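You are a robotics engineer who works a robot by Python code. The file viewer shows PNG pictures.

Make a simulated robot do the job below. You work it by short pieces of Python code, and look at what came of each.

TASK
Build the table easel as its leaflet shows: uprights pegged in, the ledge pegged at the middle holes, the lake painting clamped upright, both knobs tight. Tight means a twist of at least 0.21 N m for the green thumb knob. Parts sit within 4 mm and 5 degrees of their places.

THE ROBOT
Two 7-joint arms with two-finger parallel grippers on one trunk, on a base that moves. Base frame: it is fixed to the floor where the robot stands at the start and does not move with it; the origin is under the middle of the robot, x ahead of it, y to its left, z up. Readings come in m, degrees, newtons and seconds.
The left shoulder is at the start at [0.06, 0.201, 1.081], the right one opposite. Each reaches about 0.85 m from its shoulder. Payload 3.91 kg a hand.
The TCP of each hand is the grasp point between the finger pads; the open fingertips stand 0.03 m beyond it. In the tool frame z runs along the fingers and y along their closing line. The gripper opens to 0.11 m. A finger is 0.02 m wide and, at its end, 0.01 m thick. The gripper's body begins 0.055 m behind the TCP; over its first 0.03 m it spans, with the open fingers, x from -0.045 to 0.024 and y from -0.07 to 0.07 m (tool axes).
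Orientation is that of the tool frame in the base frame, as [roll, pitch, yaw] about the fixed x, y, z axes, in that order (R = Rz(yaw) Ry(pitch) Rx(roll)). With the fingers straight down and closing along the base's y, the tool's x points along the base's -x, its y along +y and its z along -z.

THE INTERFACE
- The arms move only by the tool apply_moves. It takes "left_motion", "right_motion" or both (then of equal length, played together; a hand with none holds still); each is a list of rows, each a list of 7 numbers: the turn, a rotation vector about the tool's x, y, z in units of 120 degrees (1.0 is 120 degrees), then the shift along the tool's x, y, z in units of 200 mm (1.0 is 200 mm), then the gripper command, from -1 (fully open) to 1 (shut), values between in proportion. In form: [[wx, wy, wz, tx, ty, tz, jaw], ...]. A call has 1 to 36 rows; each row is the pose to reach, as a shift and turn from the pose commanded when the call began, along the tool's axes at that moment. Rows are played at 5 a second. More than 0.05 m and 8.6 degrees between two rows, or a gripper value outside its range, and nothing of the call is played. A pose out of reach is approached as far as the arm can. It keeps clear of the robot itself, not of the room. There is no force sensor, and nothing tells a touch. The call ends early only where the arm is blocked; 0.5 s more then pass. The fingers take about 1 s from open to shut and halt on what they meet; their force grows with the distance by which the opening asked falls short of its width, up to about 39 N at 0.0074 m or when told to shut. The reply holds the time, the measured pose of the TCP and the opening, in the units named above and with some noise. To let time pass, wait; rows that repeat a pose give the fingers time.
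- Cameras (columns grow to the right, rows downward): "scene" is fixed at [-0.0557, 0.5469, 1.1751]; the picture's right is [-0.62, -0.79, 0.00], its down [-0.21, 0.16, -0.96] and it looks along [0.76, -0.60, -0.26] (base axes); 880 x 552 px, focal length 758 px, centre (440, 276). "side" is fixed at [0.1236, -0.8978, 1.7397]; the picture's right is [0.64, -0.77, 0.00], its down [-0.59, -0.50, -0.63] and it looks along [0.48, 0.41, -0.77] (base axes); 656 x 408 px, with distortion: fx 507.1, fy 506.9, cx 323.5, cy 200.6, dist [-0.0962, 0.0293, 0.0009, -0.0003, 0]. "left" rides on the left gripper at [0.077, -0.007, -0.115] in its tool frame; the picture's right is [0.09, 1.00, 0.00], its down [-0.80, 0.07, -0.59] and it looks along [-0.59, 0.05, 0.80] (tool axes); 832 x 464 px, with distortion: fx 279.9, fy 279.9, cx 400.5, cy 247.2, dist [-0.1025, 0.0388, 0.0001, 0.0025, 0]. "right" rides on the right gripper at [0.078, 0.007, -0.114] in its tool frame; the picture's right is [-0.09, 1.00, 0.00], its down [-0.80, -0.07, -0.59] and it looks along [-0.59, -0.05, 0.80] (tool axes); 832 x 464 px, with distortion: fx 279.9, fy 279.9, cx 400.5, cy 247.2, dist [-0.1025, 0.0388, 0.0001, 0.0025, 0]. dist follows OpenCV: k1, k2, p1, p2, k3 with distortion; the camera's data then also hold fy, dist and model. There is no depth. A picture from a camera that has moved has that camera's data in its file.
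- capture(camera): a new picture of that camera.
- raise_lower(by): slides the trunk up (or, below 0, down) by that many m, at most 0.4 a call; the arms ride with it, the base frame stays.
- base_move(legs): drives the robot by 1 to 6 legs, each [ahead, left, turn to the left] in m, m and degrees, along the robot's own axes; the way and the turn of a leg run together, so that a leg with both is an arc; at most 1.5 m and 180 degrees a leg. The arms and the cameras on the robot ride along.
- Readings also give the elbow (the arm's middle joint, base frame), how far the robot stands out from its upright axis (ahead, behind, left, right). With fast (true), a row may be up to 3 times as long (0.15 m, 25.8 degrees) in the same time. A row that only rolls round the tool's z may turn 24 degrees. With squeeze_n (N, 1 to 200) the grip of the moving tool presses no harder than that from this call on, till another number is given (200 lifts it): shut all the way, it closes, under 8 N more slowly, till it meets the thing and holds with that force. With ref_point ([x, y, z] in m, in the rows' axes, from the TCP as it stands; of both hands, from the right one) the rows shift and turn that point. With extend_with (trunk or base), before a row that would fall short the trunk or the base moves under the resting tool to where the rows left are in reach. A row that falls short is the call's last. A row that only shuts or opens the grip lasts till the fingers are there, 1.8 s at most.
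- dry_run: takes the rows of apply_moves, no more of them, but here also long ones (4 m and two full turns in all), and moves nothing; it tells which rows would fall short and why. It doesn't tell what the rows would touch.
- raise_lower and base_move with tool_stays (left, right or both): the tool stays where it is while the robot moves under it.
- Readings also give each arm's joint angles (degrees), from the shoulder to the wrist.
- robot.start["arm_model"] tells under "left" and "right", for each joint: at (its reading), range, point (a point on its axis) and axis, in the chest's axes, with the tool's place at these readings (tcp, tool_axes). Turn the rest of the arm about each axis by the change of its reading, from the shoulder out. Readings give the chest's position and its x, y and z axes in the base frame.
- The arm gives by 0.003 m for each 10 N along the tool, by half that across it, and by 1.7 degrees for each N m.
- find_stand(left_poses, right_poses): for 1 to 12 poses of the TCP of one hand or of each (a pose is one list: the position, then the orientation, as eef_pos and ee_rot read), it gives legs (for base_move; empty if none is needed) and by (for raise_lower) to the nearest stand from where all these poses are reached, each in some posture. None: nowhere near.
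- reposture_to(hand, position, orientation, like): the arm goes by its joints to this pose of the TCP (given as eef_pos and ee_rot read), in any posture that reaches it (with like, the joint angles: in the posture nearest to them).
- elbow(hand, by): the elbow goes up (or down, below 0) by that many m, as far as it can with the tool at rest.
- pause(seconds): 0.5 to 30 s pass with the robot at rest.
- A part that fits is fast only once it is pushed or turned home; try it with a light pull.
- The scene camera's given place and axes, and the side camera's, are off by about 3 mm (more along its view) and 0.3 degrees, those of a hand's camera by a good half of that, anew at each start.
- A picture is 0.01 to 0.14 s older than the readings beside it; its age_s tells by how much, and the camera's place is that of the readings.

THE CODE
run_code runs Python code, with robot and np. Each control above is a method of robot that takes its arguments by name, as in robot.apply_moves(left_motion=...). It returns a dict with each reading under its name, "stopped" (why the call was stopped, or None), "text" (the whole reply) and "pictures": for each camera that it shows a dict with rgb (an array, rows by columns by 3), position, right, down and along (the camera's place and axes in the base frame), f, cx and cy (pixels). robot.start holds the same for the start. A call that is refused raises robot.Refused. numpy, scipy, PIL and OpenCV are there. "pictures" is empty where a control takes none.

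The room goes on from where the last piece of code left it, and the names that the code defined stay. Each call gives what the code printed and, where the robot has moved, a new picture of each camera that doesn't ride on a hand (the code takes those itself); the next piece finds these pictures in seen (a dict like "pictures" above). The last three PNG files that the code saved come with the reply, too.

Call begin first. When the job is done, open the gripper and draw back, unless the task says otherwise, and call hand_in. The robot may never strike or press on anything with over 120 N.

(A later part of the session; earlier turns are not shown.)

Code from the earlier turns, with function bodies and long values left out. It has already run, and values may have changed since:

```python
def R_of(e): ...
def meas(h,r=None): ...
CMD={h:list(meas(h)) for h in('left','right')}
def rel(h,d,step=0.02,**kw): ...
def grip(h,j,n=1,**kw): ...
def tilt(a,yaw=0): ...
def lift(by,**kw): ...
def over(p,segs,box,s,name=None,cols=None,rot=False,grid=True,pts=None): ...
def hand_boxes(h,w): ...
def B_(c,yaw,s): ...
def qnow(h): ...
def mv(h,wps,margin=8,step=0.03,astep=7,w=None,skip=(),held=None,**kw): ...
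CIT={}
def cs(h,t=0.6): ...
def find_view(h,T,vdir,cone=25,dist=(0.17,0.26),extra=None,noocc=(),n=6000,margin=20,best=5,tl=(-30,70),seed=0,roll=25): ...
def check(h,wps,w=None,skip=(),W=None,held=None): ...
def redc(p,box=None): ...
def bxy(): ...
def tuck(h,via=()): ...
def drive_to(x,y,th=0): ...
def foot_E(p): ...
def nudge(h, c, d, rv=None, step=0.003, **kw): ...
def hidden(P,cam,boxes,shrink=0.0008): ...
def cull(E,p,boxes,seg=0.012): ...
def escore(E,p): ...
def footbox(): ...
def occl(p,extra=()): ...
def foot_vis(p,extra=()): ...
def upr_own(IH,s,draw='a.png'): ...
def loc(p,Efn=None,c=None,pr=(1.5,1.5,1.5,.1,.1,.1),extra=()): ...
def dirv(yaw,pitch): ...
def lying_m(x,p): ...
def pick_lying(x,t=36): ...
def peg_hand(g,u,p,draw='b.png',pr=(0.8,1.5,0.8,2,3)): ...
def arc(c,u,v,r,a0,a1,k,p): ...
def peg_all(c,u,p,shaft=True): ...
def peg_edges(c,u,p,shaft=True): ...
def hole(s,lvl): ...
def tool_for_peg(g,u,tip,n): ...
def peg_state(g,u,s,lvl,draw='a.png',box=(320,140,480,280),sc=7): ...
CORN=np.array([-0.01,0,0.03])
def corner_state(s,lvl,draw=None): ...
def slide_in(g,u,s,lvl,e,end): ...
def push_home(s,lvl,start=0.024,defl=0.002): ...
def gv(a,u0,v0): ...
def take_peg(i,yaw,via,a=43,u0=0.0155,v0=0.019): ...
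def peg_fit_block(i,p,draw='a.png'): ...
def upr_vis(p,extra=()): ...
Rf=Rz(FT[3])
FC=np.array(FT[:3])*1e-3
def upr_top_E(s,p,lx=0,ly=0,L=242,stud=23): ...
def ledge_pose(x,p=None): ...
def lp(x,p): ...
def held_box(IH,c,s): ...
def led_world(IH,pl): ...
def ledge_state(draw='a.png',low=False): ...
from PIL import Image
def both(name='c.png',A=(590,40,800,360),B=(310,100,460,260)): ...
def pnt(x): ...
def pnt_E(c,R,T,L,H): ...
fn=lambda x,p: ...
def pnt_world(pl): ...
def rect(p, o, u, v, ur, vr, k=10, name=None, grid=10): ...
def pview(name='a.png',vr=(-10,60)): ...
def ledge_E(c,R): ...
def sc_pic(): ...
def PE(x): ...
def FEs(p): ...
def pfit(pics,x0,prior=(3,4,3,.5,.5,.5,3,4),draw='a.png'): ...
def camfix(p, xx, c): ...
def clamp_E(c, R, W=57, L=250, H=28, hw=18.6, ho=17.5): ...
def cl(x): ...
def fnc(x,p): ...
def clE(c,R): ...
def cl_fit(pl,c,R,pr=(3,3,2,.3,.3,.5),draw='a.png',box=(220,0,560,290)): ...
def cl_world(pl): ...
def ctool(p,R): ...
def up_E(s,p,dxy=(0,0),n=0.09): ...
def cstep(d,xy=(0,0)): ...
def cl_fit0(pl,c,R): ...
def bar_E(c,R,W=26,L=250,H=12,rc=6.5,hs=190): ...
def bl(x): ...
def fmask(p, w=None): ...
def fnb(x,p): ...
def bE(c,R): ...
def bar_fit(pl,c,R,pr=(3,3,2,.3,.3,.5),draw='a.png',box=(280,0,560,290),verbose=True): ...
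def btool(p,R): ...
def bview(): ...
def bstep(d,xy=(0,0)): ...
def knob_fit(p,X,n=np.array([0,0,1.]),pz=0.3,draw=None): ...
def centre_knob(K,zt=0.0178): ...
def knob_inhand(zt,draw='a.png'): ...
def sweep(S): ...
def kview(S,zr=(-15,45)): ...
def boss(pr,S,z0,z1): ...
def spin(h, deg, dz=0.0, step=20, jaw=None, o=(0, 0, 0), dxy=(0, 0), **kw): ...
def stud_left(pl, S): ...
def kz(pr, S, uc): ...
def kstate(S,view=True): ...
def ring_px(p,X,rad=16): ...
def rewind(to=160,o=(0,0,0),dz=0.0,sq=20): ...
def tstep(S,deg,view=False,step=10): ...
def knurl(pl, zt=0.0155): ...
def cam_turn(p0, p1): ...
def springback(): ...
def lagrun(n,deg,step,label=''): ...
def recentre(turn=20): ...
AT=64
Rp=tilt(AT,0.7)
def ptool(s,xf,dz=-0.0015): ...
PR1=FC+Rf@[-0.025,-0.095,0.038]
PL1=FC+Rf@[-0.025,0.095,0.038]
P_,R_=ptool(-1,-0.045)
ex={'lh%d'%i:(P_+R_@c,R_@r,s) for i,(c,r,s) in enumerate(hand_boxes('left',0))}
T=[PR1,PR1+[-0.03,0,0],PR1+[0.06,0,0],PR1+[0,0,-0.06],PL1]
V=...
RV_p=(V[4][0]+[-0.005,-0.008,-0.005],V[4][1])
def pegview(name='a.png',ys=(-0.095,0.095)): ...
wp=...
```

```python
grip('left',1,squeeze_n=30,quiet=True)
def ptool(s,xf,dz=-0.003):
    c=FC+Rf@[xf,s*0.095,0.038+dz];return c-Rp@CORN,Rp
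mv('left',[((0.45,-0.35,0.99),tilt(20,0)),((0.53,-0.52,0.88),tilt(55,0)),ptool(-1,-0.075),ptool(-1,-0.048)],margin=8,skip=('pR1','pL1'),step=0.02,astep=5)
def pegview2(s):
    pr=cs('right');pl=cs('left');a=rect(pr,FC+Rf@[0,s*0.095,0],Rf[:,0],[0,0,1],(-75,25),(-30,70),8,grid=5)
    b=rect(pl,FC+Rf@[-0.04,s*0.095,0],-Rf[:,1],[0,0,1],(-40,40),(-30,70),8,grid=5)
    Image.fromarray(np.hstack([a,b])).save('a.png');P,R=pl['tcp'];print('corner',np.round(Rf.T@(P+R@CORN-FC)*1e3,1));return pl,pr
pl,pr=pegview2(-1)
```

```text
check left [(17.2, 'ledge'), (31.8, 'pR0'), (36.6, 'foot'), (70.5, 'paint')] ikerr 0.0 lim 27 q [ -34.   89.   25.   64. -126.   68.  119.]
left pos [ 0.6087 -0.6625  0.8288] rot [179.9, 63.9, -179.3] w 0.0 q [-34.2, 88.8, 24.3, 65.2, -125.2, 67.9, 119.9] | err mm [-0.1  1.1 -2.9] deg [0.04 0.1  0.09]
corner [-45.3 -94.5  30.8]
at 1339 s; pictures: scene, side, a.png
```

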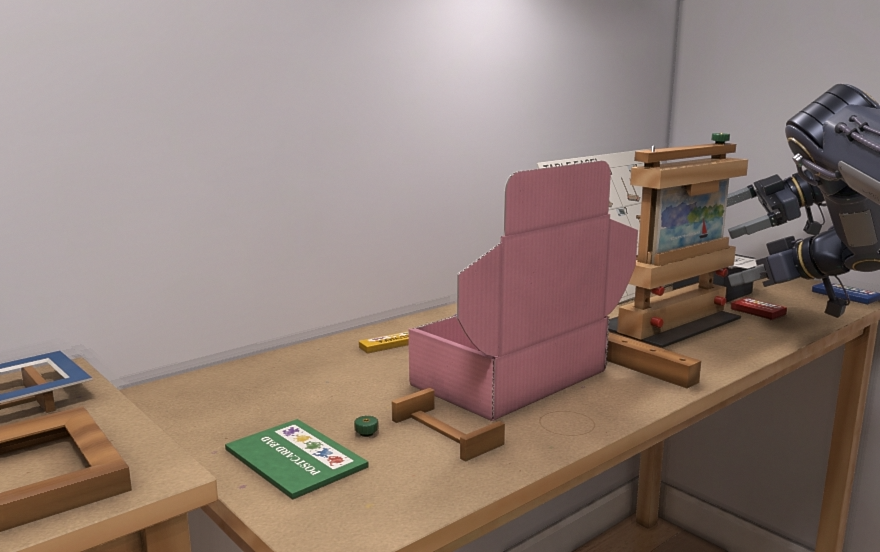

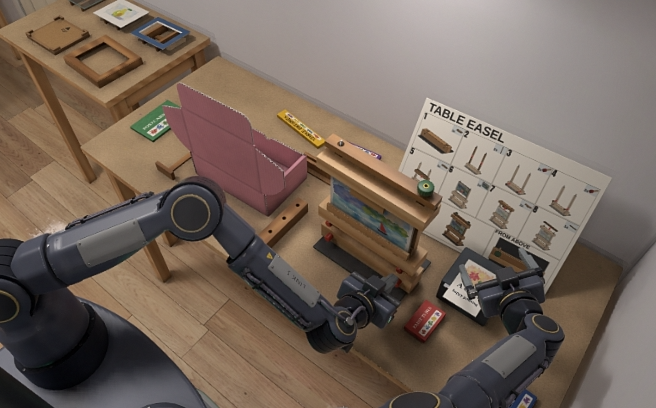

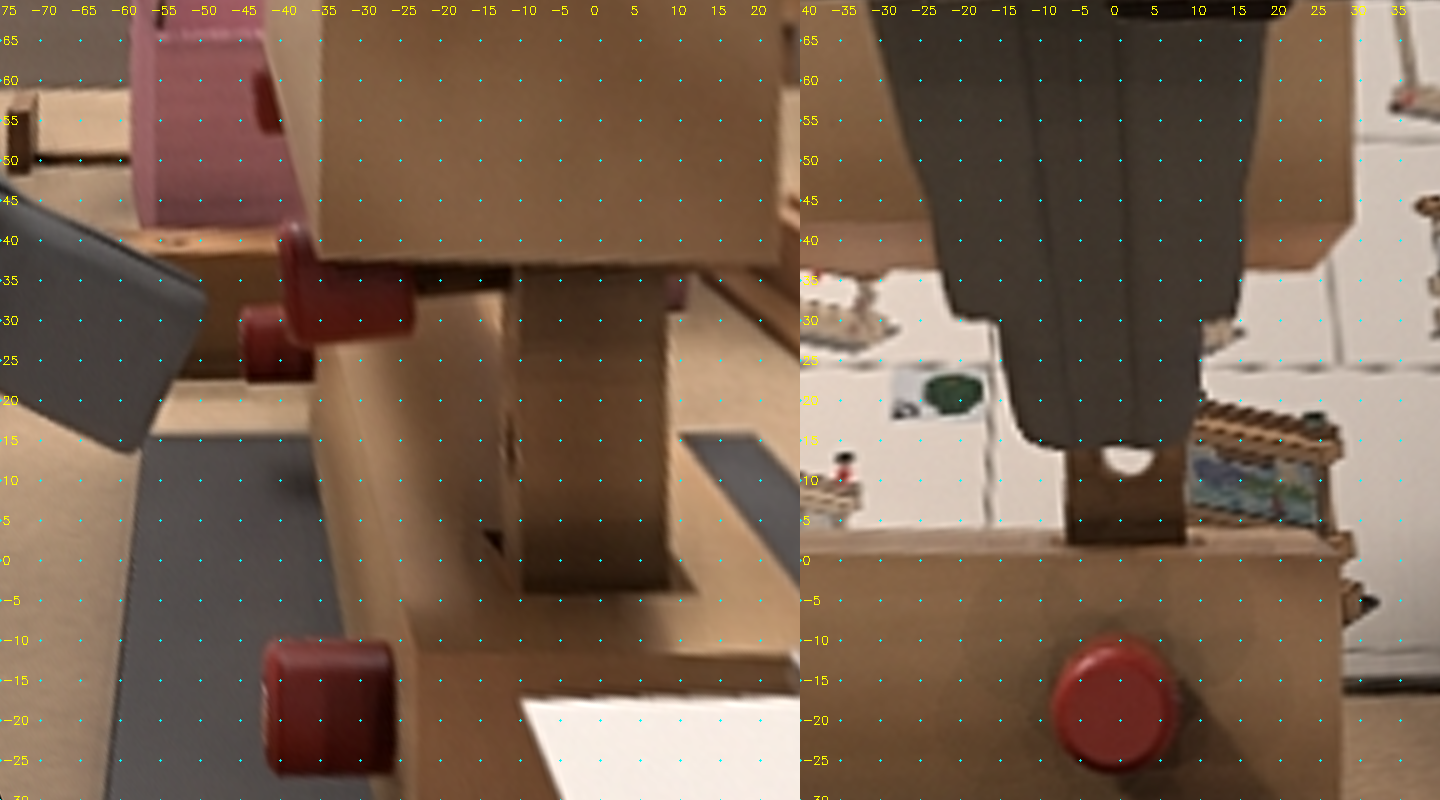

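```python
def red_ext(pr,s,zr):
    im=rect(pr,FC+Rf@[0,s*0.095,0],Rf[:,0],[0,0,1],(-60,0),zr,10,grid=0).astype(float).mean(0);r=(im[:,0]>2.0*im[:,1])&(im[:,0]>30)
    i=np.where(r)[0];return (round(i.min()/10-60,1),round(i.max()/10-60,1)) if len(i) else None
def pstep(s,d,dz=0):
    rel('left',Rf@[d,0,dz],0.001,quiet=True);pl=cs('left');pr=cs('right',0.5);m=meas('left');P,R=pl['tcp']
    e=(P+m[0]-2*CMD['left'][0])/2;print('cmd corner %.1f'%((Rf.T@(CMD['left'][0]+CMD['left'][1]@CORN-FC))[0]*1e3),'give',np.round(e*1e3,1),'red',red_ext(pr,s,(32.5,34.5)));return e,pr
es=[]
for d in [0.005,0.004,0.003,0.003,0.003,0.003]:
    e,pr=pstep(-1,d);es.append(e[0])
    if es[0]-e[0]>0.003: break
pl,pr=pegview2(-1)
```

```text
cmd corner -43.0 give [ 1.5  0.3 -1.8] red (np.float64(-39.6), np.float64(-22.4))
cmd corner -39.0 give [ 1.2  0.9 -0.3] red (np.float64(-39.6), np.float64(-23.0))
cmd corner -36.0 give [-0.8  0.1 -1.2] red (np.float64(-38.6), np.float64(-22.3))
cmd corner -33.0 give [-2.3  0.1 -0.3] red (np.float64(-37.2), np.float64(-20.9))
corner [-33.5 -94.9  35. ]
at 1349 s; pictures: scene, side, a.png
```

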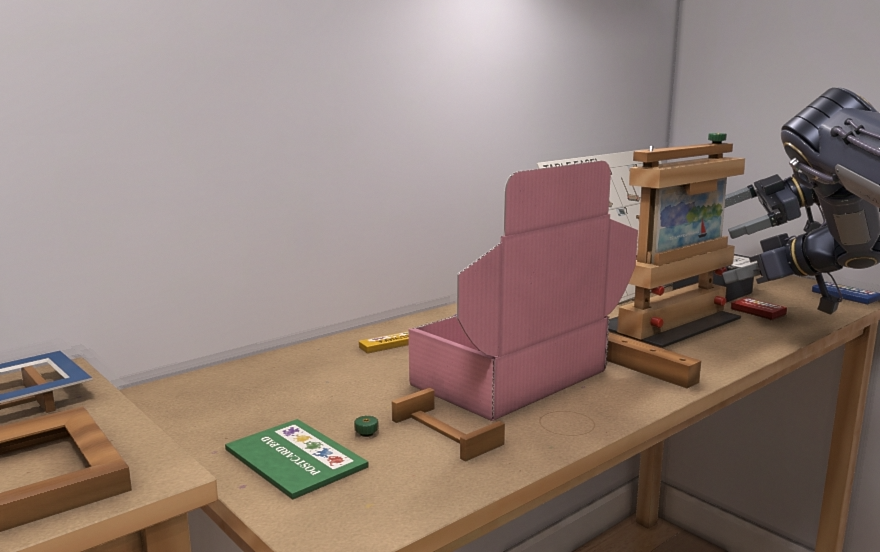

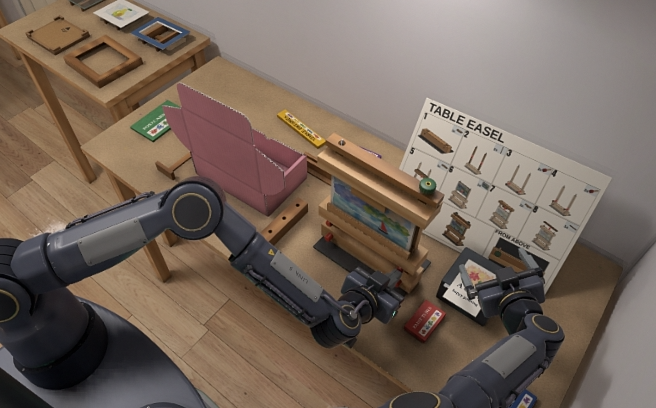

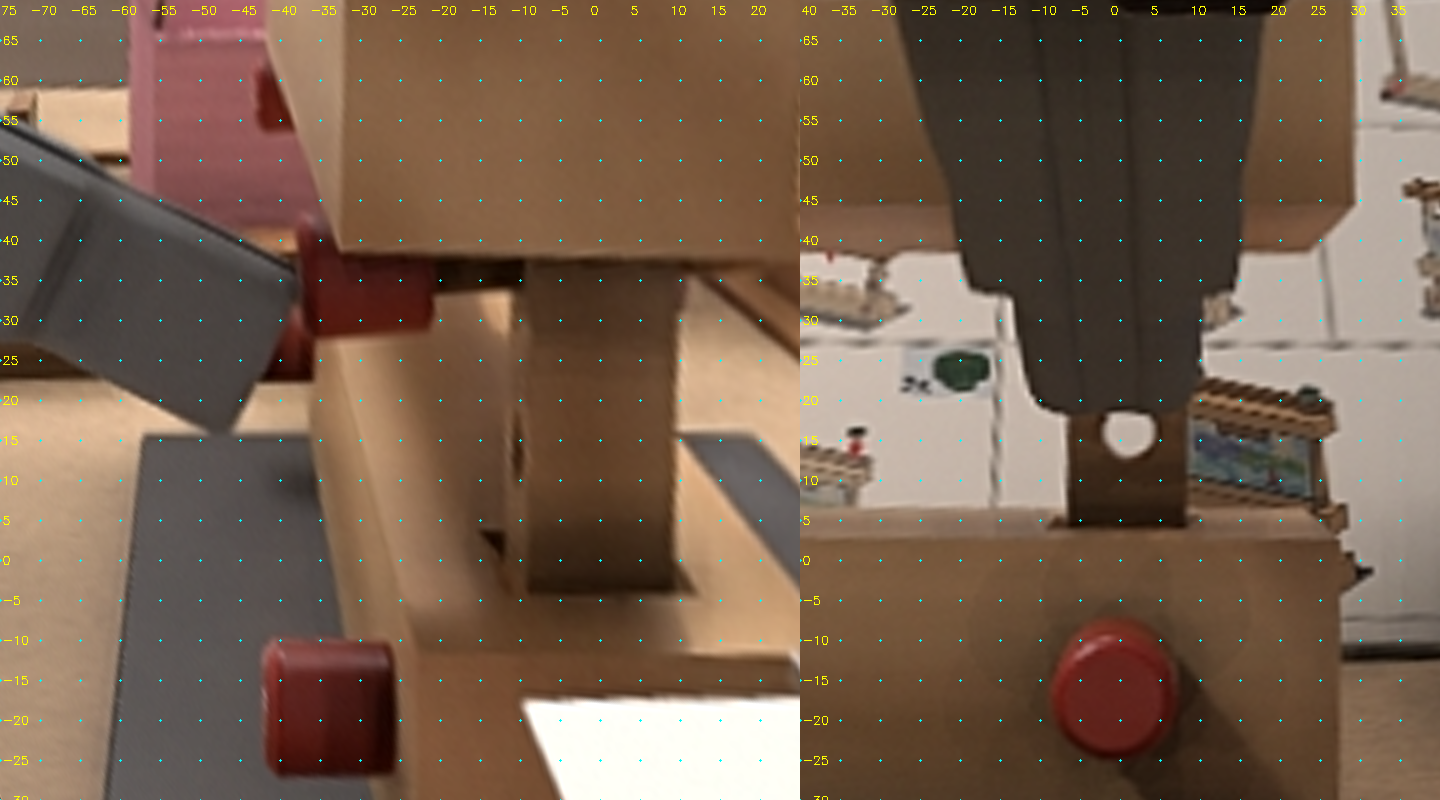

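```python
for i in range(4):
    e,pr=pstep(-1,0.0004,0.0008)
    r=red_ext(pr,-1,(32.5,34.5))
    if r and r[0]>-35: break
pl,pr=pegview2(-1)
```

```text
cmd corner -32.6 give [-1.8 -1.6 -1.8] red (np.float64(-36.3), np.float64(-20.0))
cmd corner -32.2 give [-1.8 -1.3 -2.2] red (np.float64(-35.9), np.float64(-19.6))
cmd corner -31.8 give [-1.6 -1.2 -2.6] red (np.float64(-35.3), np.float64(-19.0))
cmd corner -31.4 give [-1.3 -0.8 -2.8] red (np.float64(-34.9), np.float64(-18.8))
corner [-31.2 -95.4  35.4]
at 1356 s; pictures: scene, side, a.png
```

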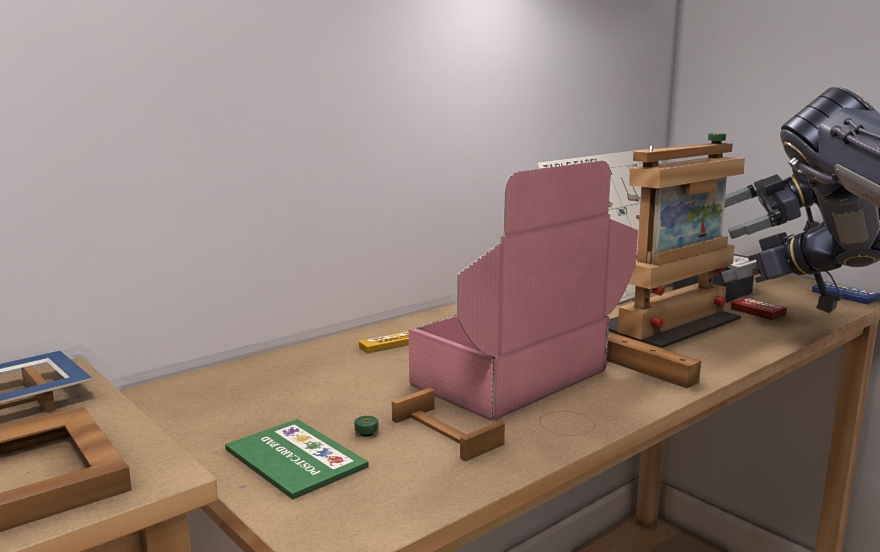

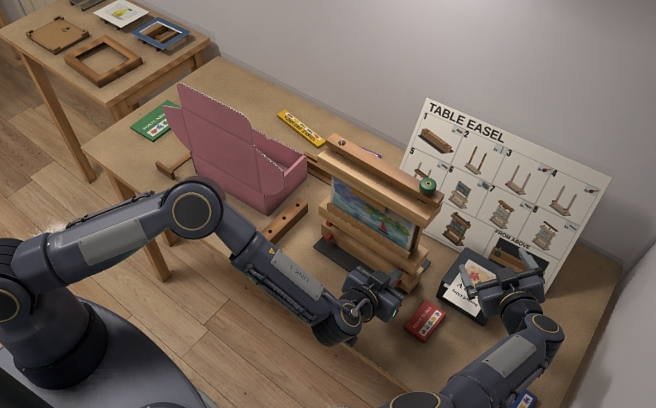

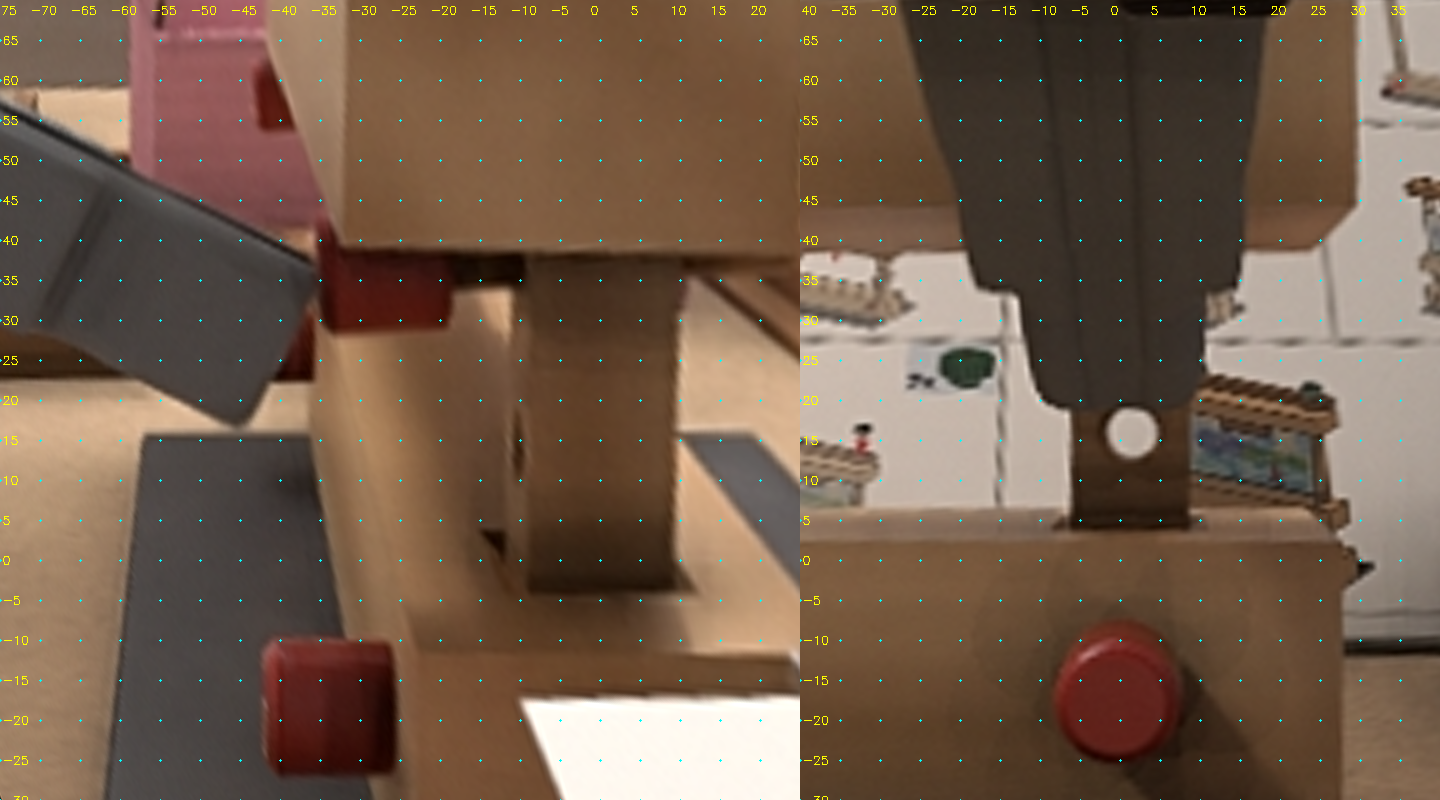

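```python
prev=None
for i in range(9):
    e,pr=pstep(-1,0.0015,0)
    r=red_ext(pr,-1,(32.5,34.5))
    if e[0]<-0.0038 or (r and r[1]>-9.8): break
pl,pr=pegview2(-1)
```

```text
cmd corner -29.9 give [-2.9  0.1 -2.2] red (np.float64(-33.4), np.float64(-17.4))
cmd corner -28.4 give [-2.4 -0.4 -2.4] red (np.float64(-32.4), np.float64(-16.4))
cmd corner -26.9 give [-2.6 -0.2 -1.9] red (np.float64(-31.2), np.float64(-15.2))
cmd corner -25.4 give [-2.  -1.  -2.5] red (np.float64(-30.2), np.float64(-14.2))
cmd corner -23.9 give [-2.7 -0.8 -1.9] red (np.float64(-28.5), np.float64(-12.5))
cmd corner -22.4 give [-1.5 -0.5 -1.6] red (np.float64(-26.4), np.float64(-9.9))
cmd corner -20.9 give [-2.4 -0.6 -0.9] red (np.float64(-25.2), np.float64(-9.2))
corner [-22.  -95.2  37.3]
at 1369 s; pictures: scene, side, a.png
```

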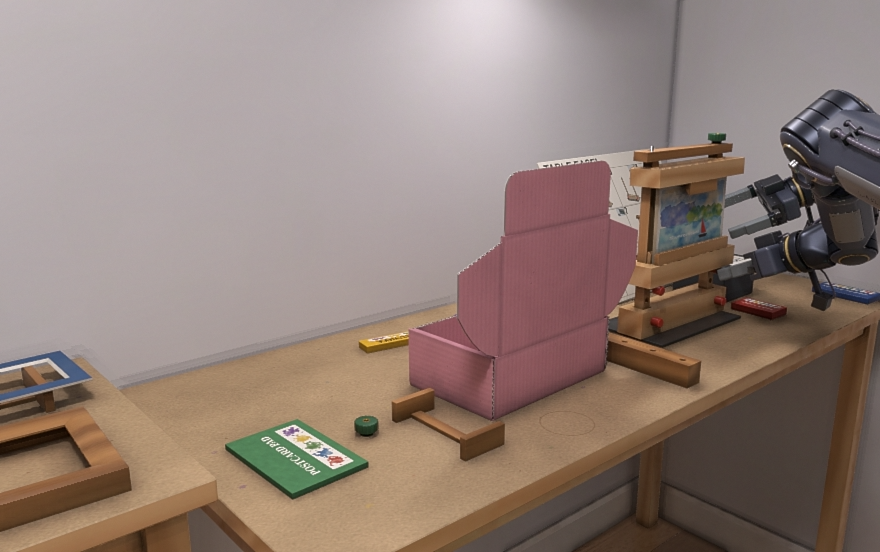

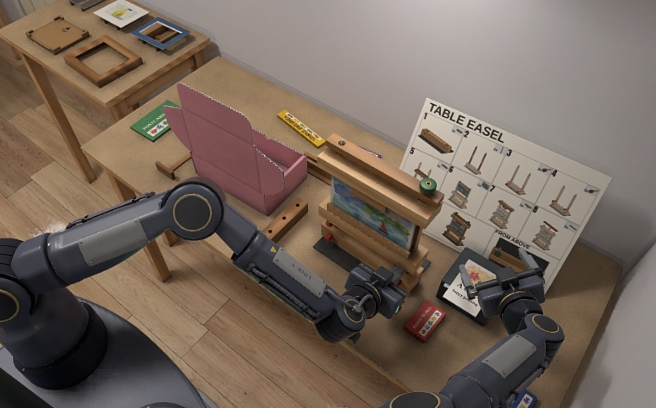

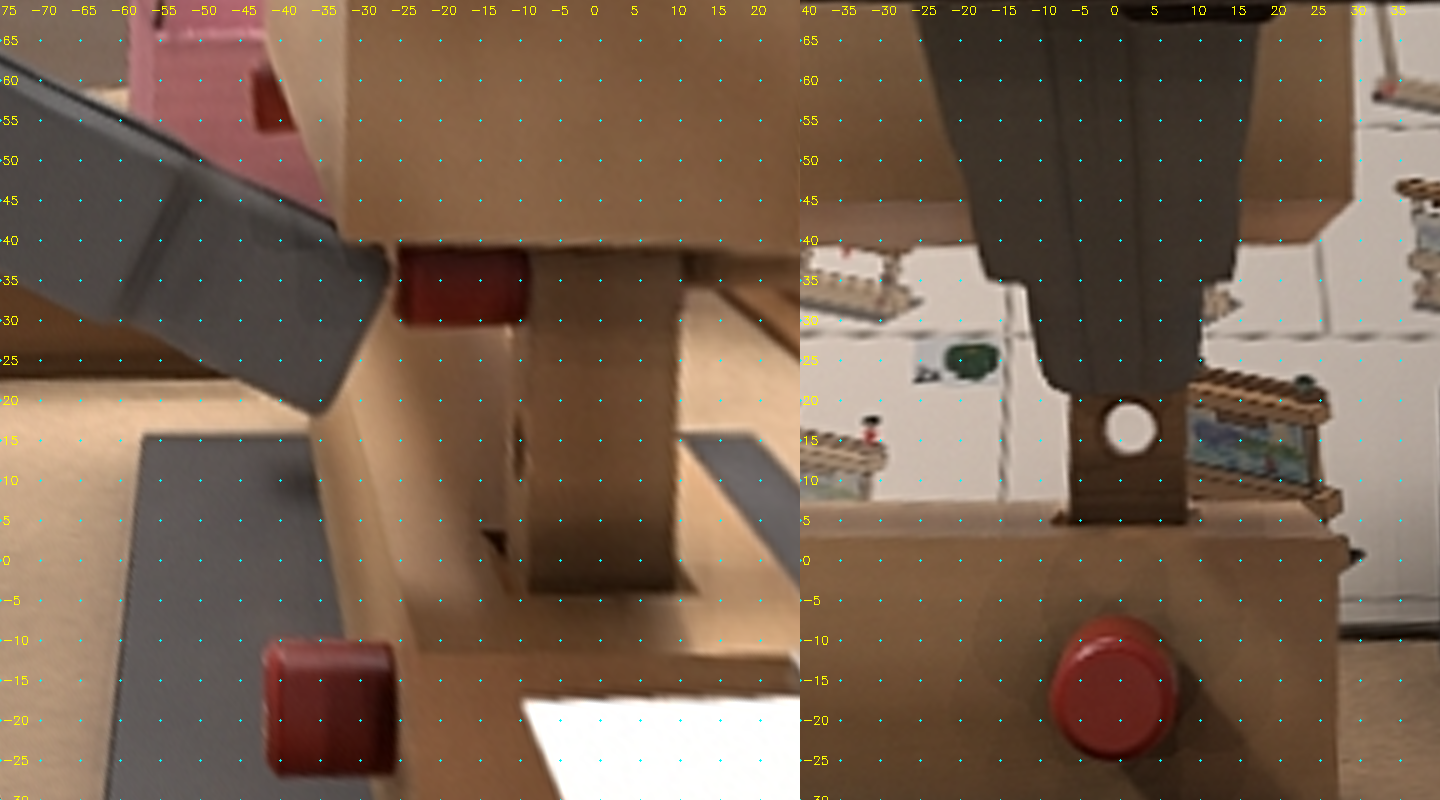

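```python
e,pr=pstep(-1,0.001,0)
rel('left',Rf@[-0.006,0,-0.002],0.002,quiet=True);rel('left',Rf@[-0.034,0,-0.001],0.008,quiet=True)
pr=pegview('b.png')
mv('left',[ptool(1,-0.062),ptool(1,-0.046,-0.001)],margin=8,skip=('pR1','pL1'),step=0.02)
pl,pr=pegview2(1)
ps_now=sc_pic();over(ps_now,[],(615,255,745,345),9,'c.png')
```

```text
cmd corner -19.9 give [-2.5 -1.  -1.1] red (np.float64(-25.2), np.float64(-9.0))
check left [(14.4, 'ledge'), (32.6, 'pL0'), (35.6, 'foot'), (39.6, 'pR0')] ikerr 0.0001 lim 23 q [ -15.   70.   17.  100. -141.   67.  137.]
left pos [ 0.609  -0.4739  0.833 ] rot [179.8, 63.9, -179.4] w 0.0 q [-15.4, 70.2, 17.8, 100.6, -141.1, 67.6, 136.9] | err mm [ 0.5 -0.3 -0.7] deg [0.09 0.1  0.08]
corner [-44.6  94.9  36.3]
at 1378 s; pictures: scene, side, b.png, a.png, c.png
```

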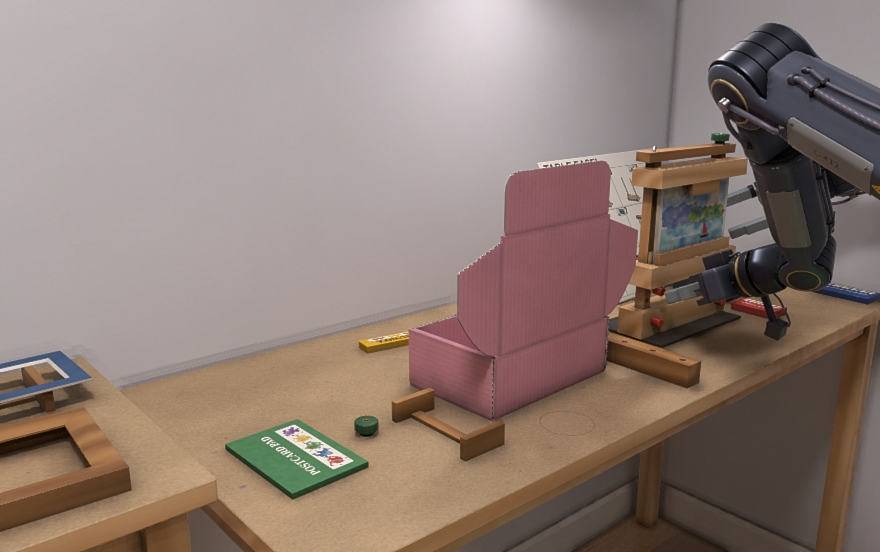

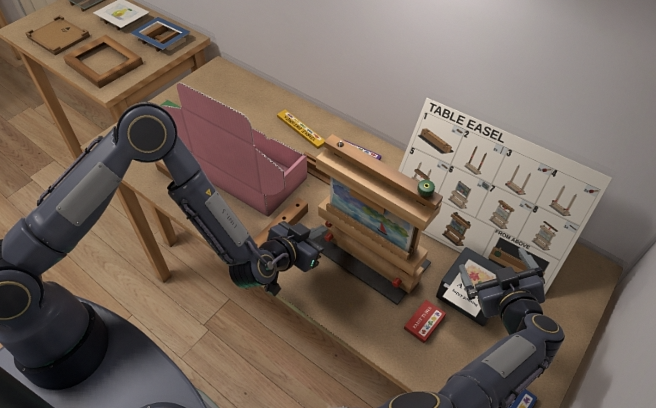

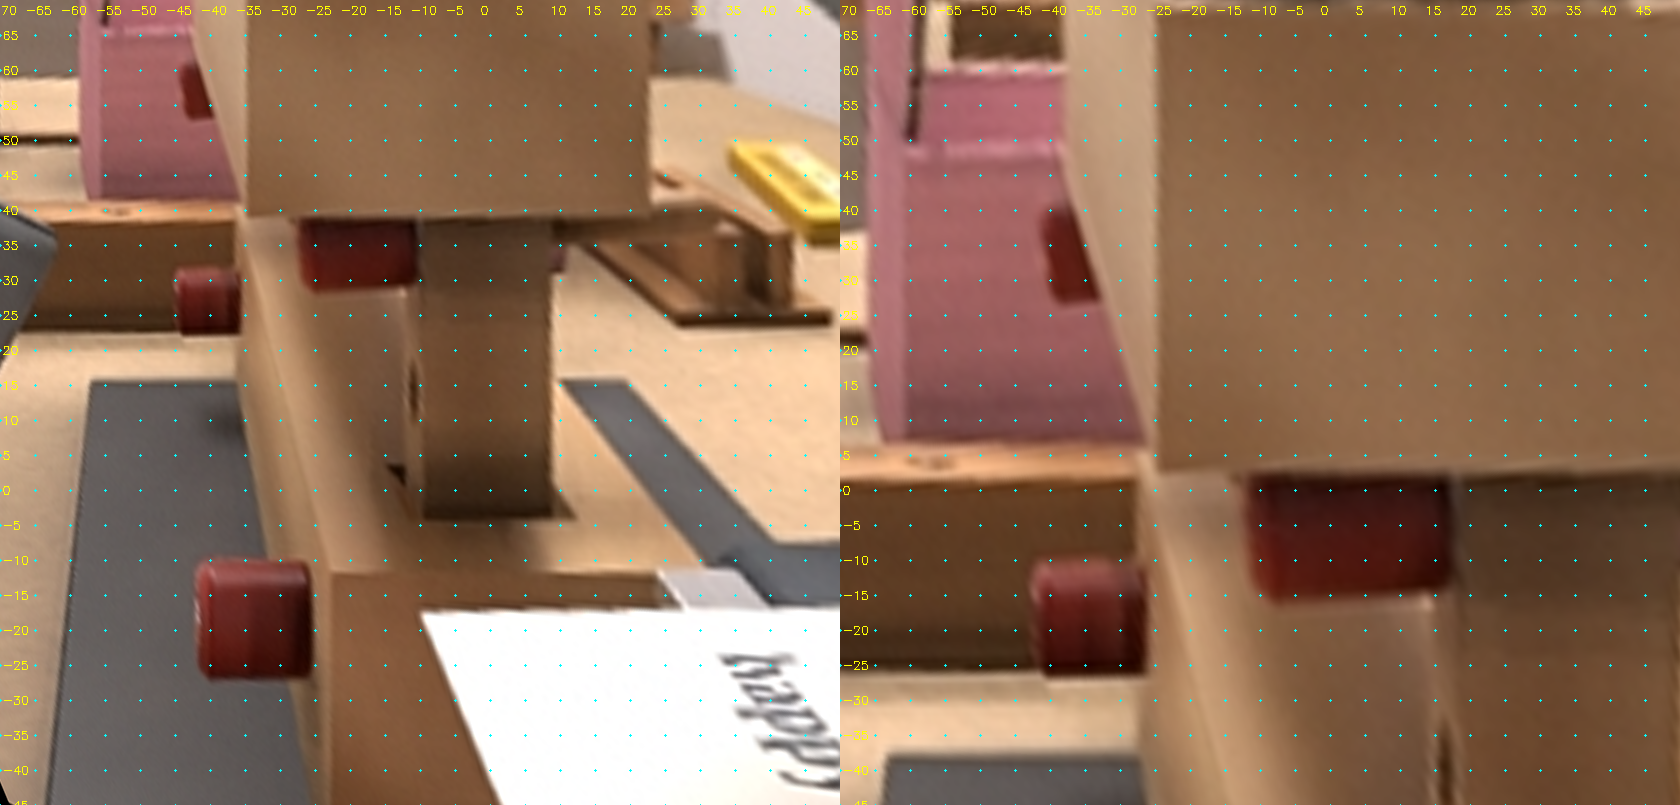

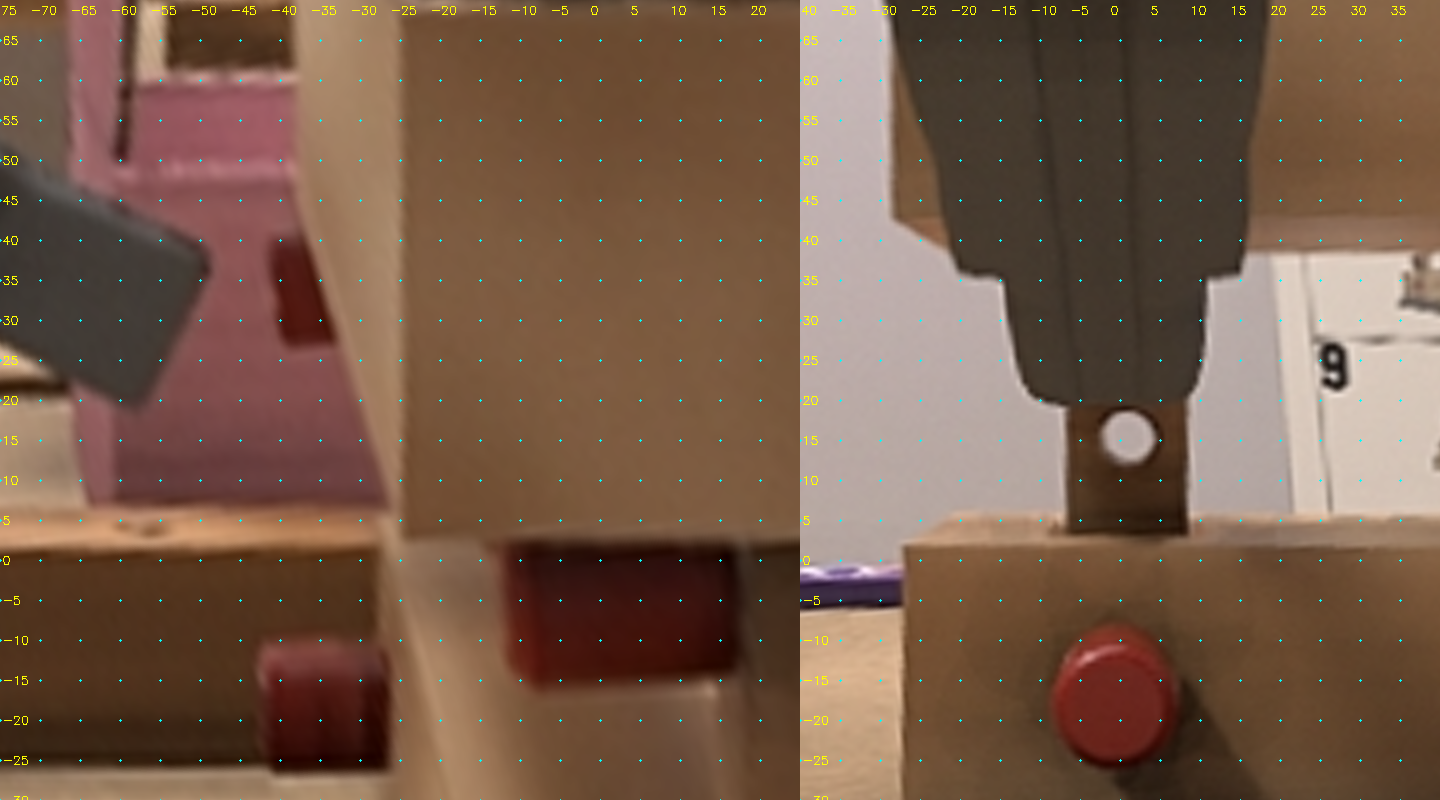

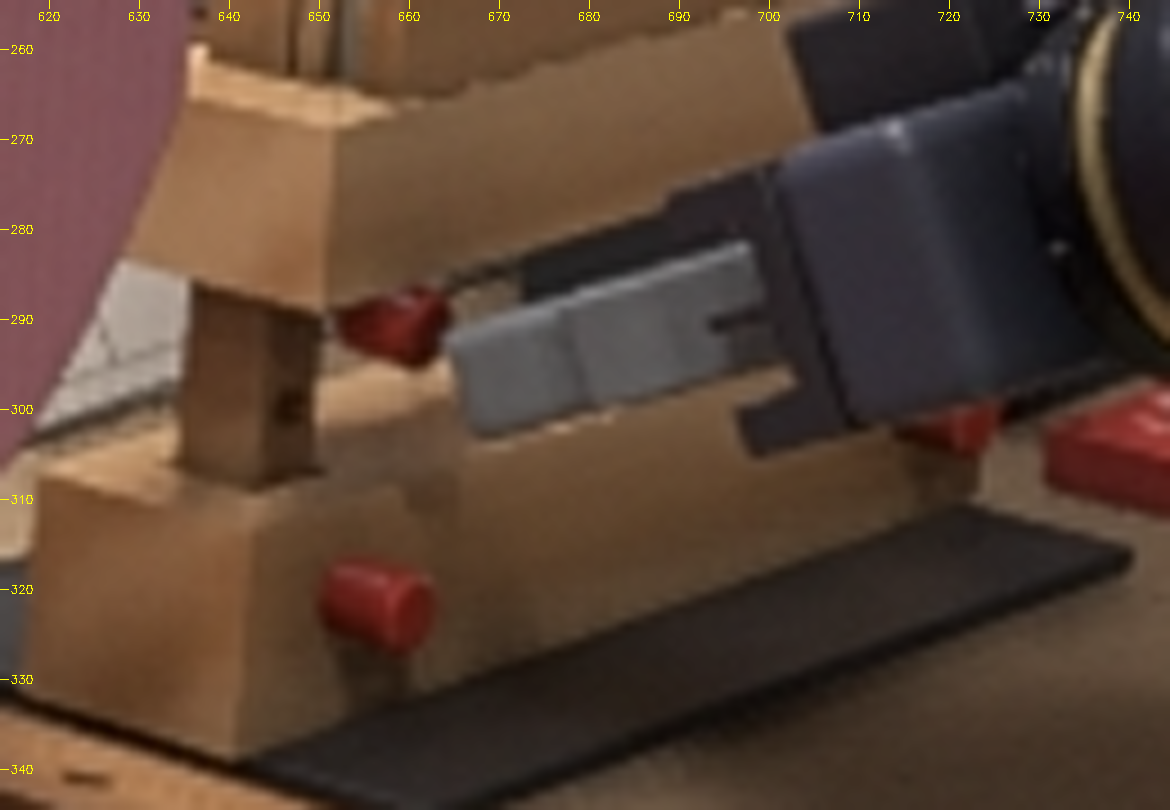

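```python
def pstep(s,d,dz=0,dy=0):
    rel('left',Rf@[d,dy,dz],0.001,quiet=True);pl=cs('left');m=meas('left');P,R=pl['tcp']
    e=(P+m[0]-2*CMD['left'][0])/2;cc_=Rf.T@(CMD['left'][0]+CMD['left'][1]@CORN-FC)
    p=sc_pic();im=p['rgb'][289:296,640:672].astype(float);r=((im[...,0]>2.2*im[...,1])&(im[...,0]>35)).any(0);i=np.where(r)[0]
    print('cmd corner',np.round(cc_*1e3,1),'give',np.round(e*1e3,1),'at %.1f'%((cc_[0]+e[0])*1e3),'red px',(i.min()+640,i.max()+640) if len(i) else None);return e,cc_[0]+e[0]
pstep(1,0.004,-0.0025);pstep(1,0.003,0);pstep(1,0.003,0.0005);pstep(1,0.002,0.0008)
for i in range(4): e,x=pstep(1,0.001,0.0008)
pl,pr=pegview2(1)
```

```text
cmd corner [-42.   95.   34.5] give [0.3 0.3 0.7] at -41.7 red px (np.int64(653), np.int64(664))
cmd corner [-39.   95.   34.5] give [-0.9  0.5  0.3] at -39.9 red px (np.int64(653), np.int64(664))
cmd corner [-36.  95.  35.] give [-2.  -0.3 -0.3] at -38.0 red px (np.int64(645), np.int64(663))
cmd corner [-34.   95.   35.8] give [-2.6 -0.3 -0.7] at -36.6 red px (np.int64(652), np.int64(661))
cmd corner [-33.   95.   36.6] give [-3.1 -0.2 -1.7] at -36.1 red px (np.int64(651), np.int64(661))
cmd corner [-32.   95.   37.4] give [-3.9  0.6 -2. ] at -35.9 red px (np.int64(651), np.int64(660))
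cmd corner [-31.   95.   38.2] give [-0.5 -0.1 -0.3] at -31.5 red px (np.int64(646), np.int64(655))
cmd corner [-30.  95.  39.] give [-0.8  0.3 -0.4] at -30.8 red px (np.int64(647), np.int64(655))
corner [-29.4  96.5  38.3]
at 1391 s; pictures: scene, side, a.png
```

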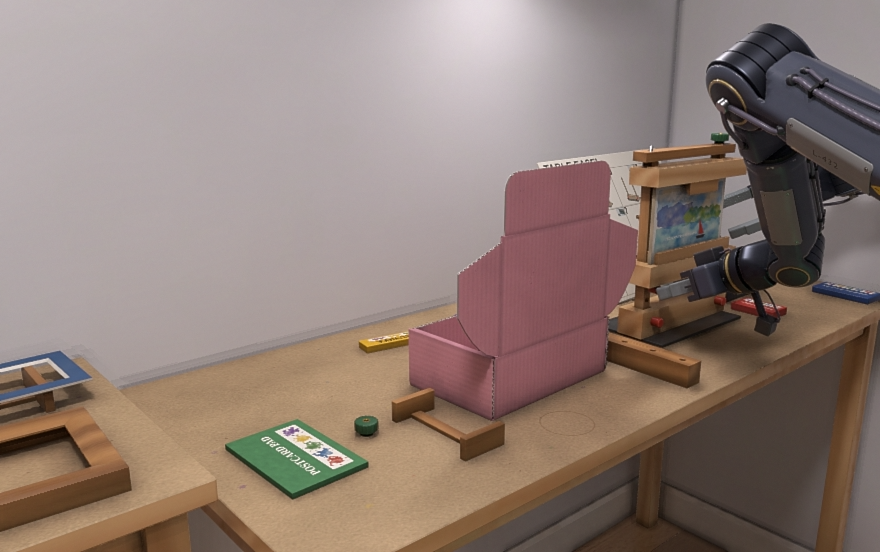

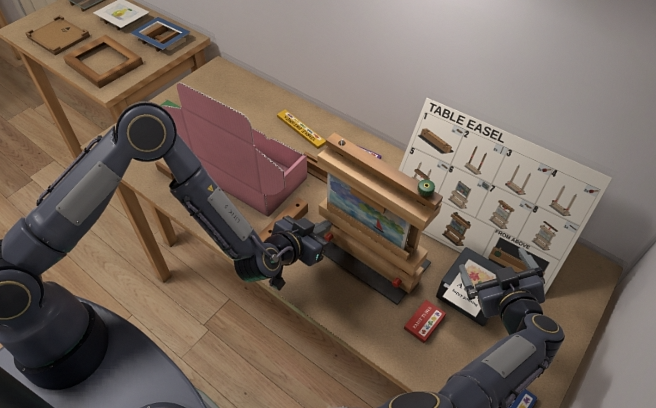

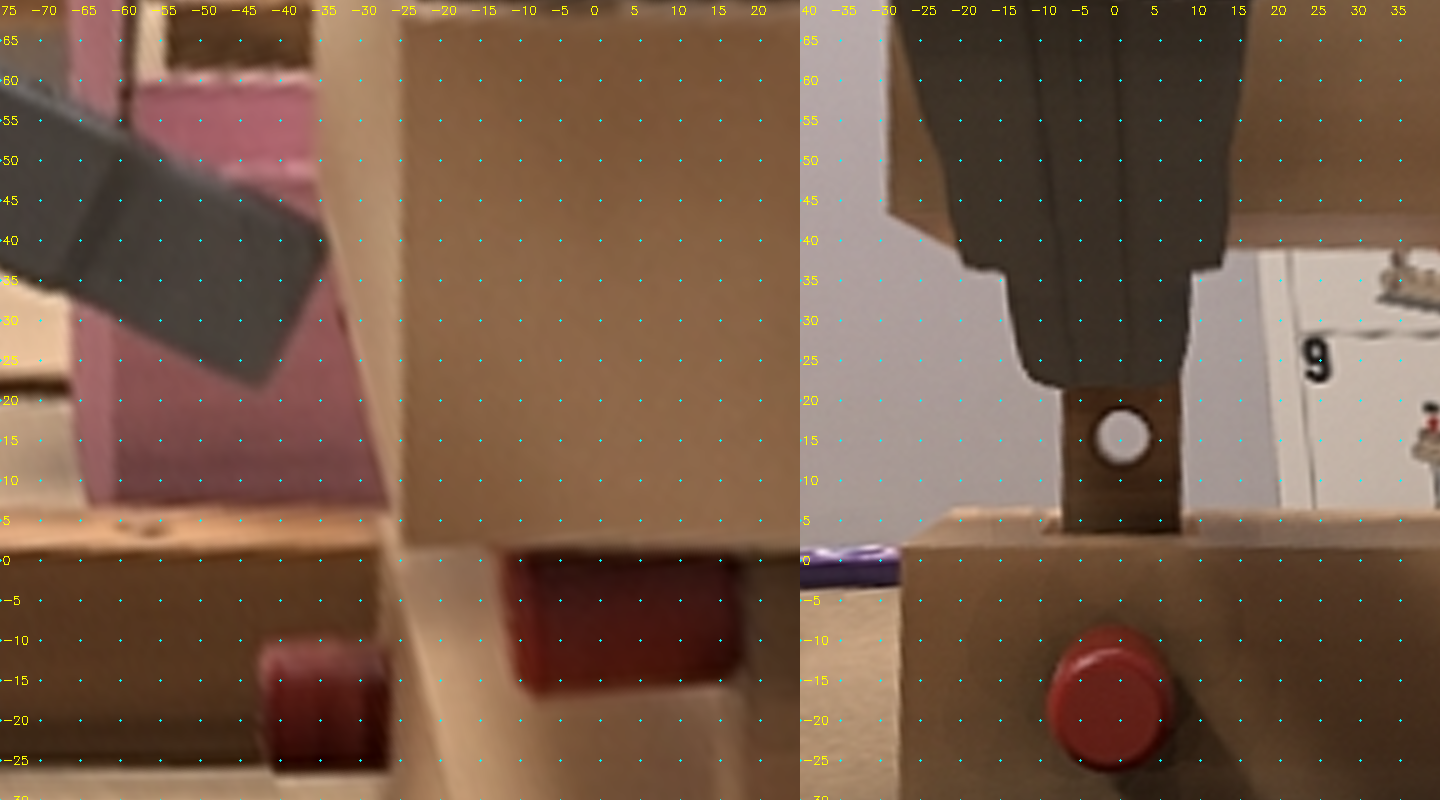

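```python
for i in range(9):
    e,x=pstep(1,0.0015,-0.0003 if i<5 else 0)
    if e[0]<-0.0036 or x>-0.0215: break
rel('left',Rf@[-0.006,0,-0.002],0.002,quiet=True);rel('left',Rf@[-0.04,0,-0.001],0.008,quiet=True)
pr=pegview('b.png')
pl=cs('left');rect(pl,FC+Rf@[-0.025,0,0],-Rf[:,1],[0,0,1],(-140,140),(-40,130),5.5,grid=10,name='a.png')
ps_now=sc_pic();over(ps_now,[],(600,130,760,350),4.4,'c.png')
```

```text
cmd corner [-28.5  95.   38.7] give [-1.6 -0.9 -0.4] at -30.1 red px (np.int64(646), np.int64(655))
cmd corner [-27.   95.   38.4] give [-2.7  0.1 -0.9] at -29.7 red px (np.int64(645), np.int64(655))
cmd corner [-25.5  95.   38.1] give [-2.9  0.3  0.7] at -28.4 red px (np.int64(646), np.int64(654))
cmd corner [-24.   95.   37.8] give [-3.4 -0.2 -0. ] at -27.4 red px (np.int64(645), np.int64(654))
cmd corner [-22.5  95.   37.5] give [-2.1 -0.8 -0.5] at -24.6 red px (np.int64(644), np.int64(652))
cmd corner [-21.   95.   37.5] give [-3.4  0.5  0. ] at -24.4 red px (np.int64(645), np.int64(651))
cmd corner [-19.5  95.   37.5] give [-3.4  0.5  0.3] at -22.9 red px (np.int64(644), np.int64(651))
cmd corner [-18.   95.   37.5] give [-4.7 -0.1  0.4] at -22.7 red px (np.int64(645), np.int64(651))
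at 1404 s; pictures: scene, side, b.png, a.png, c.png
```

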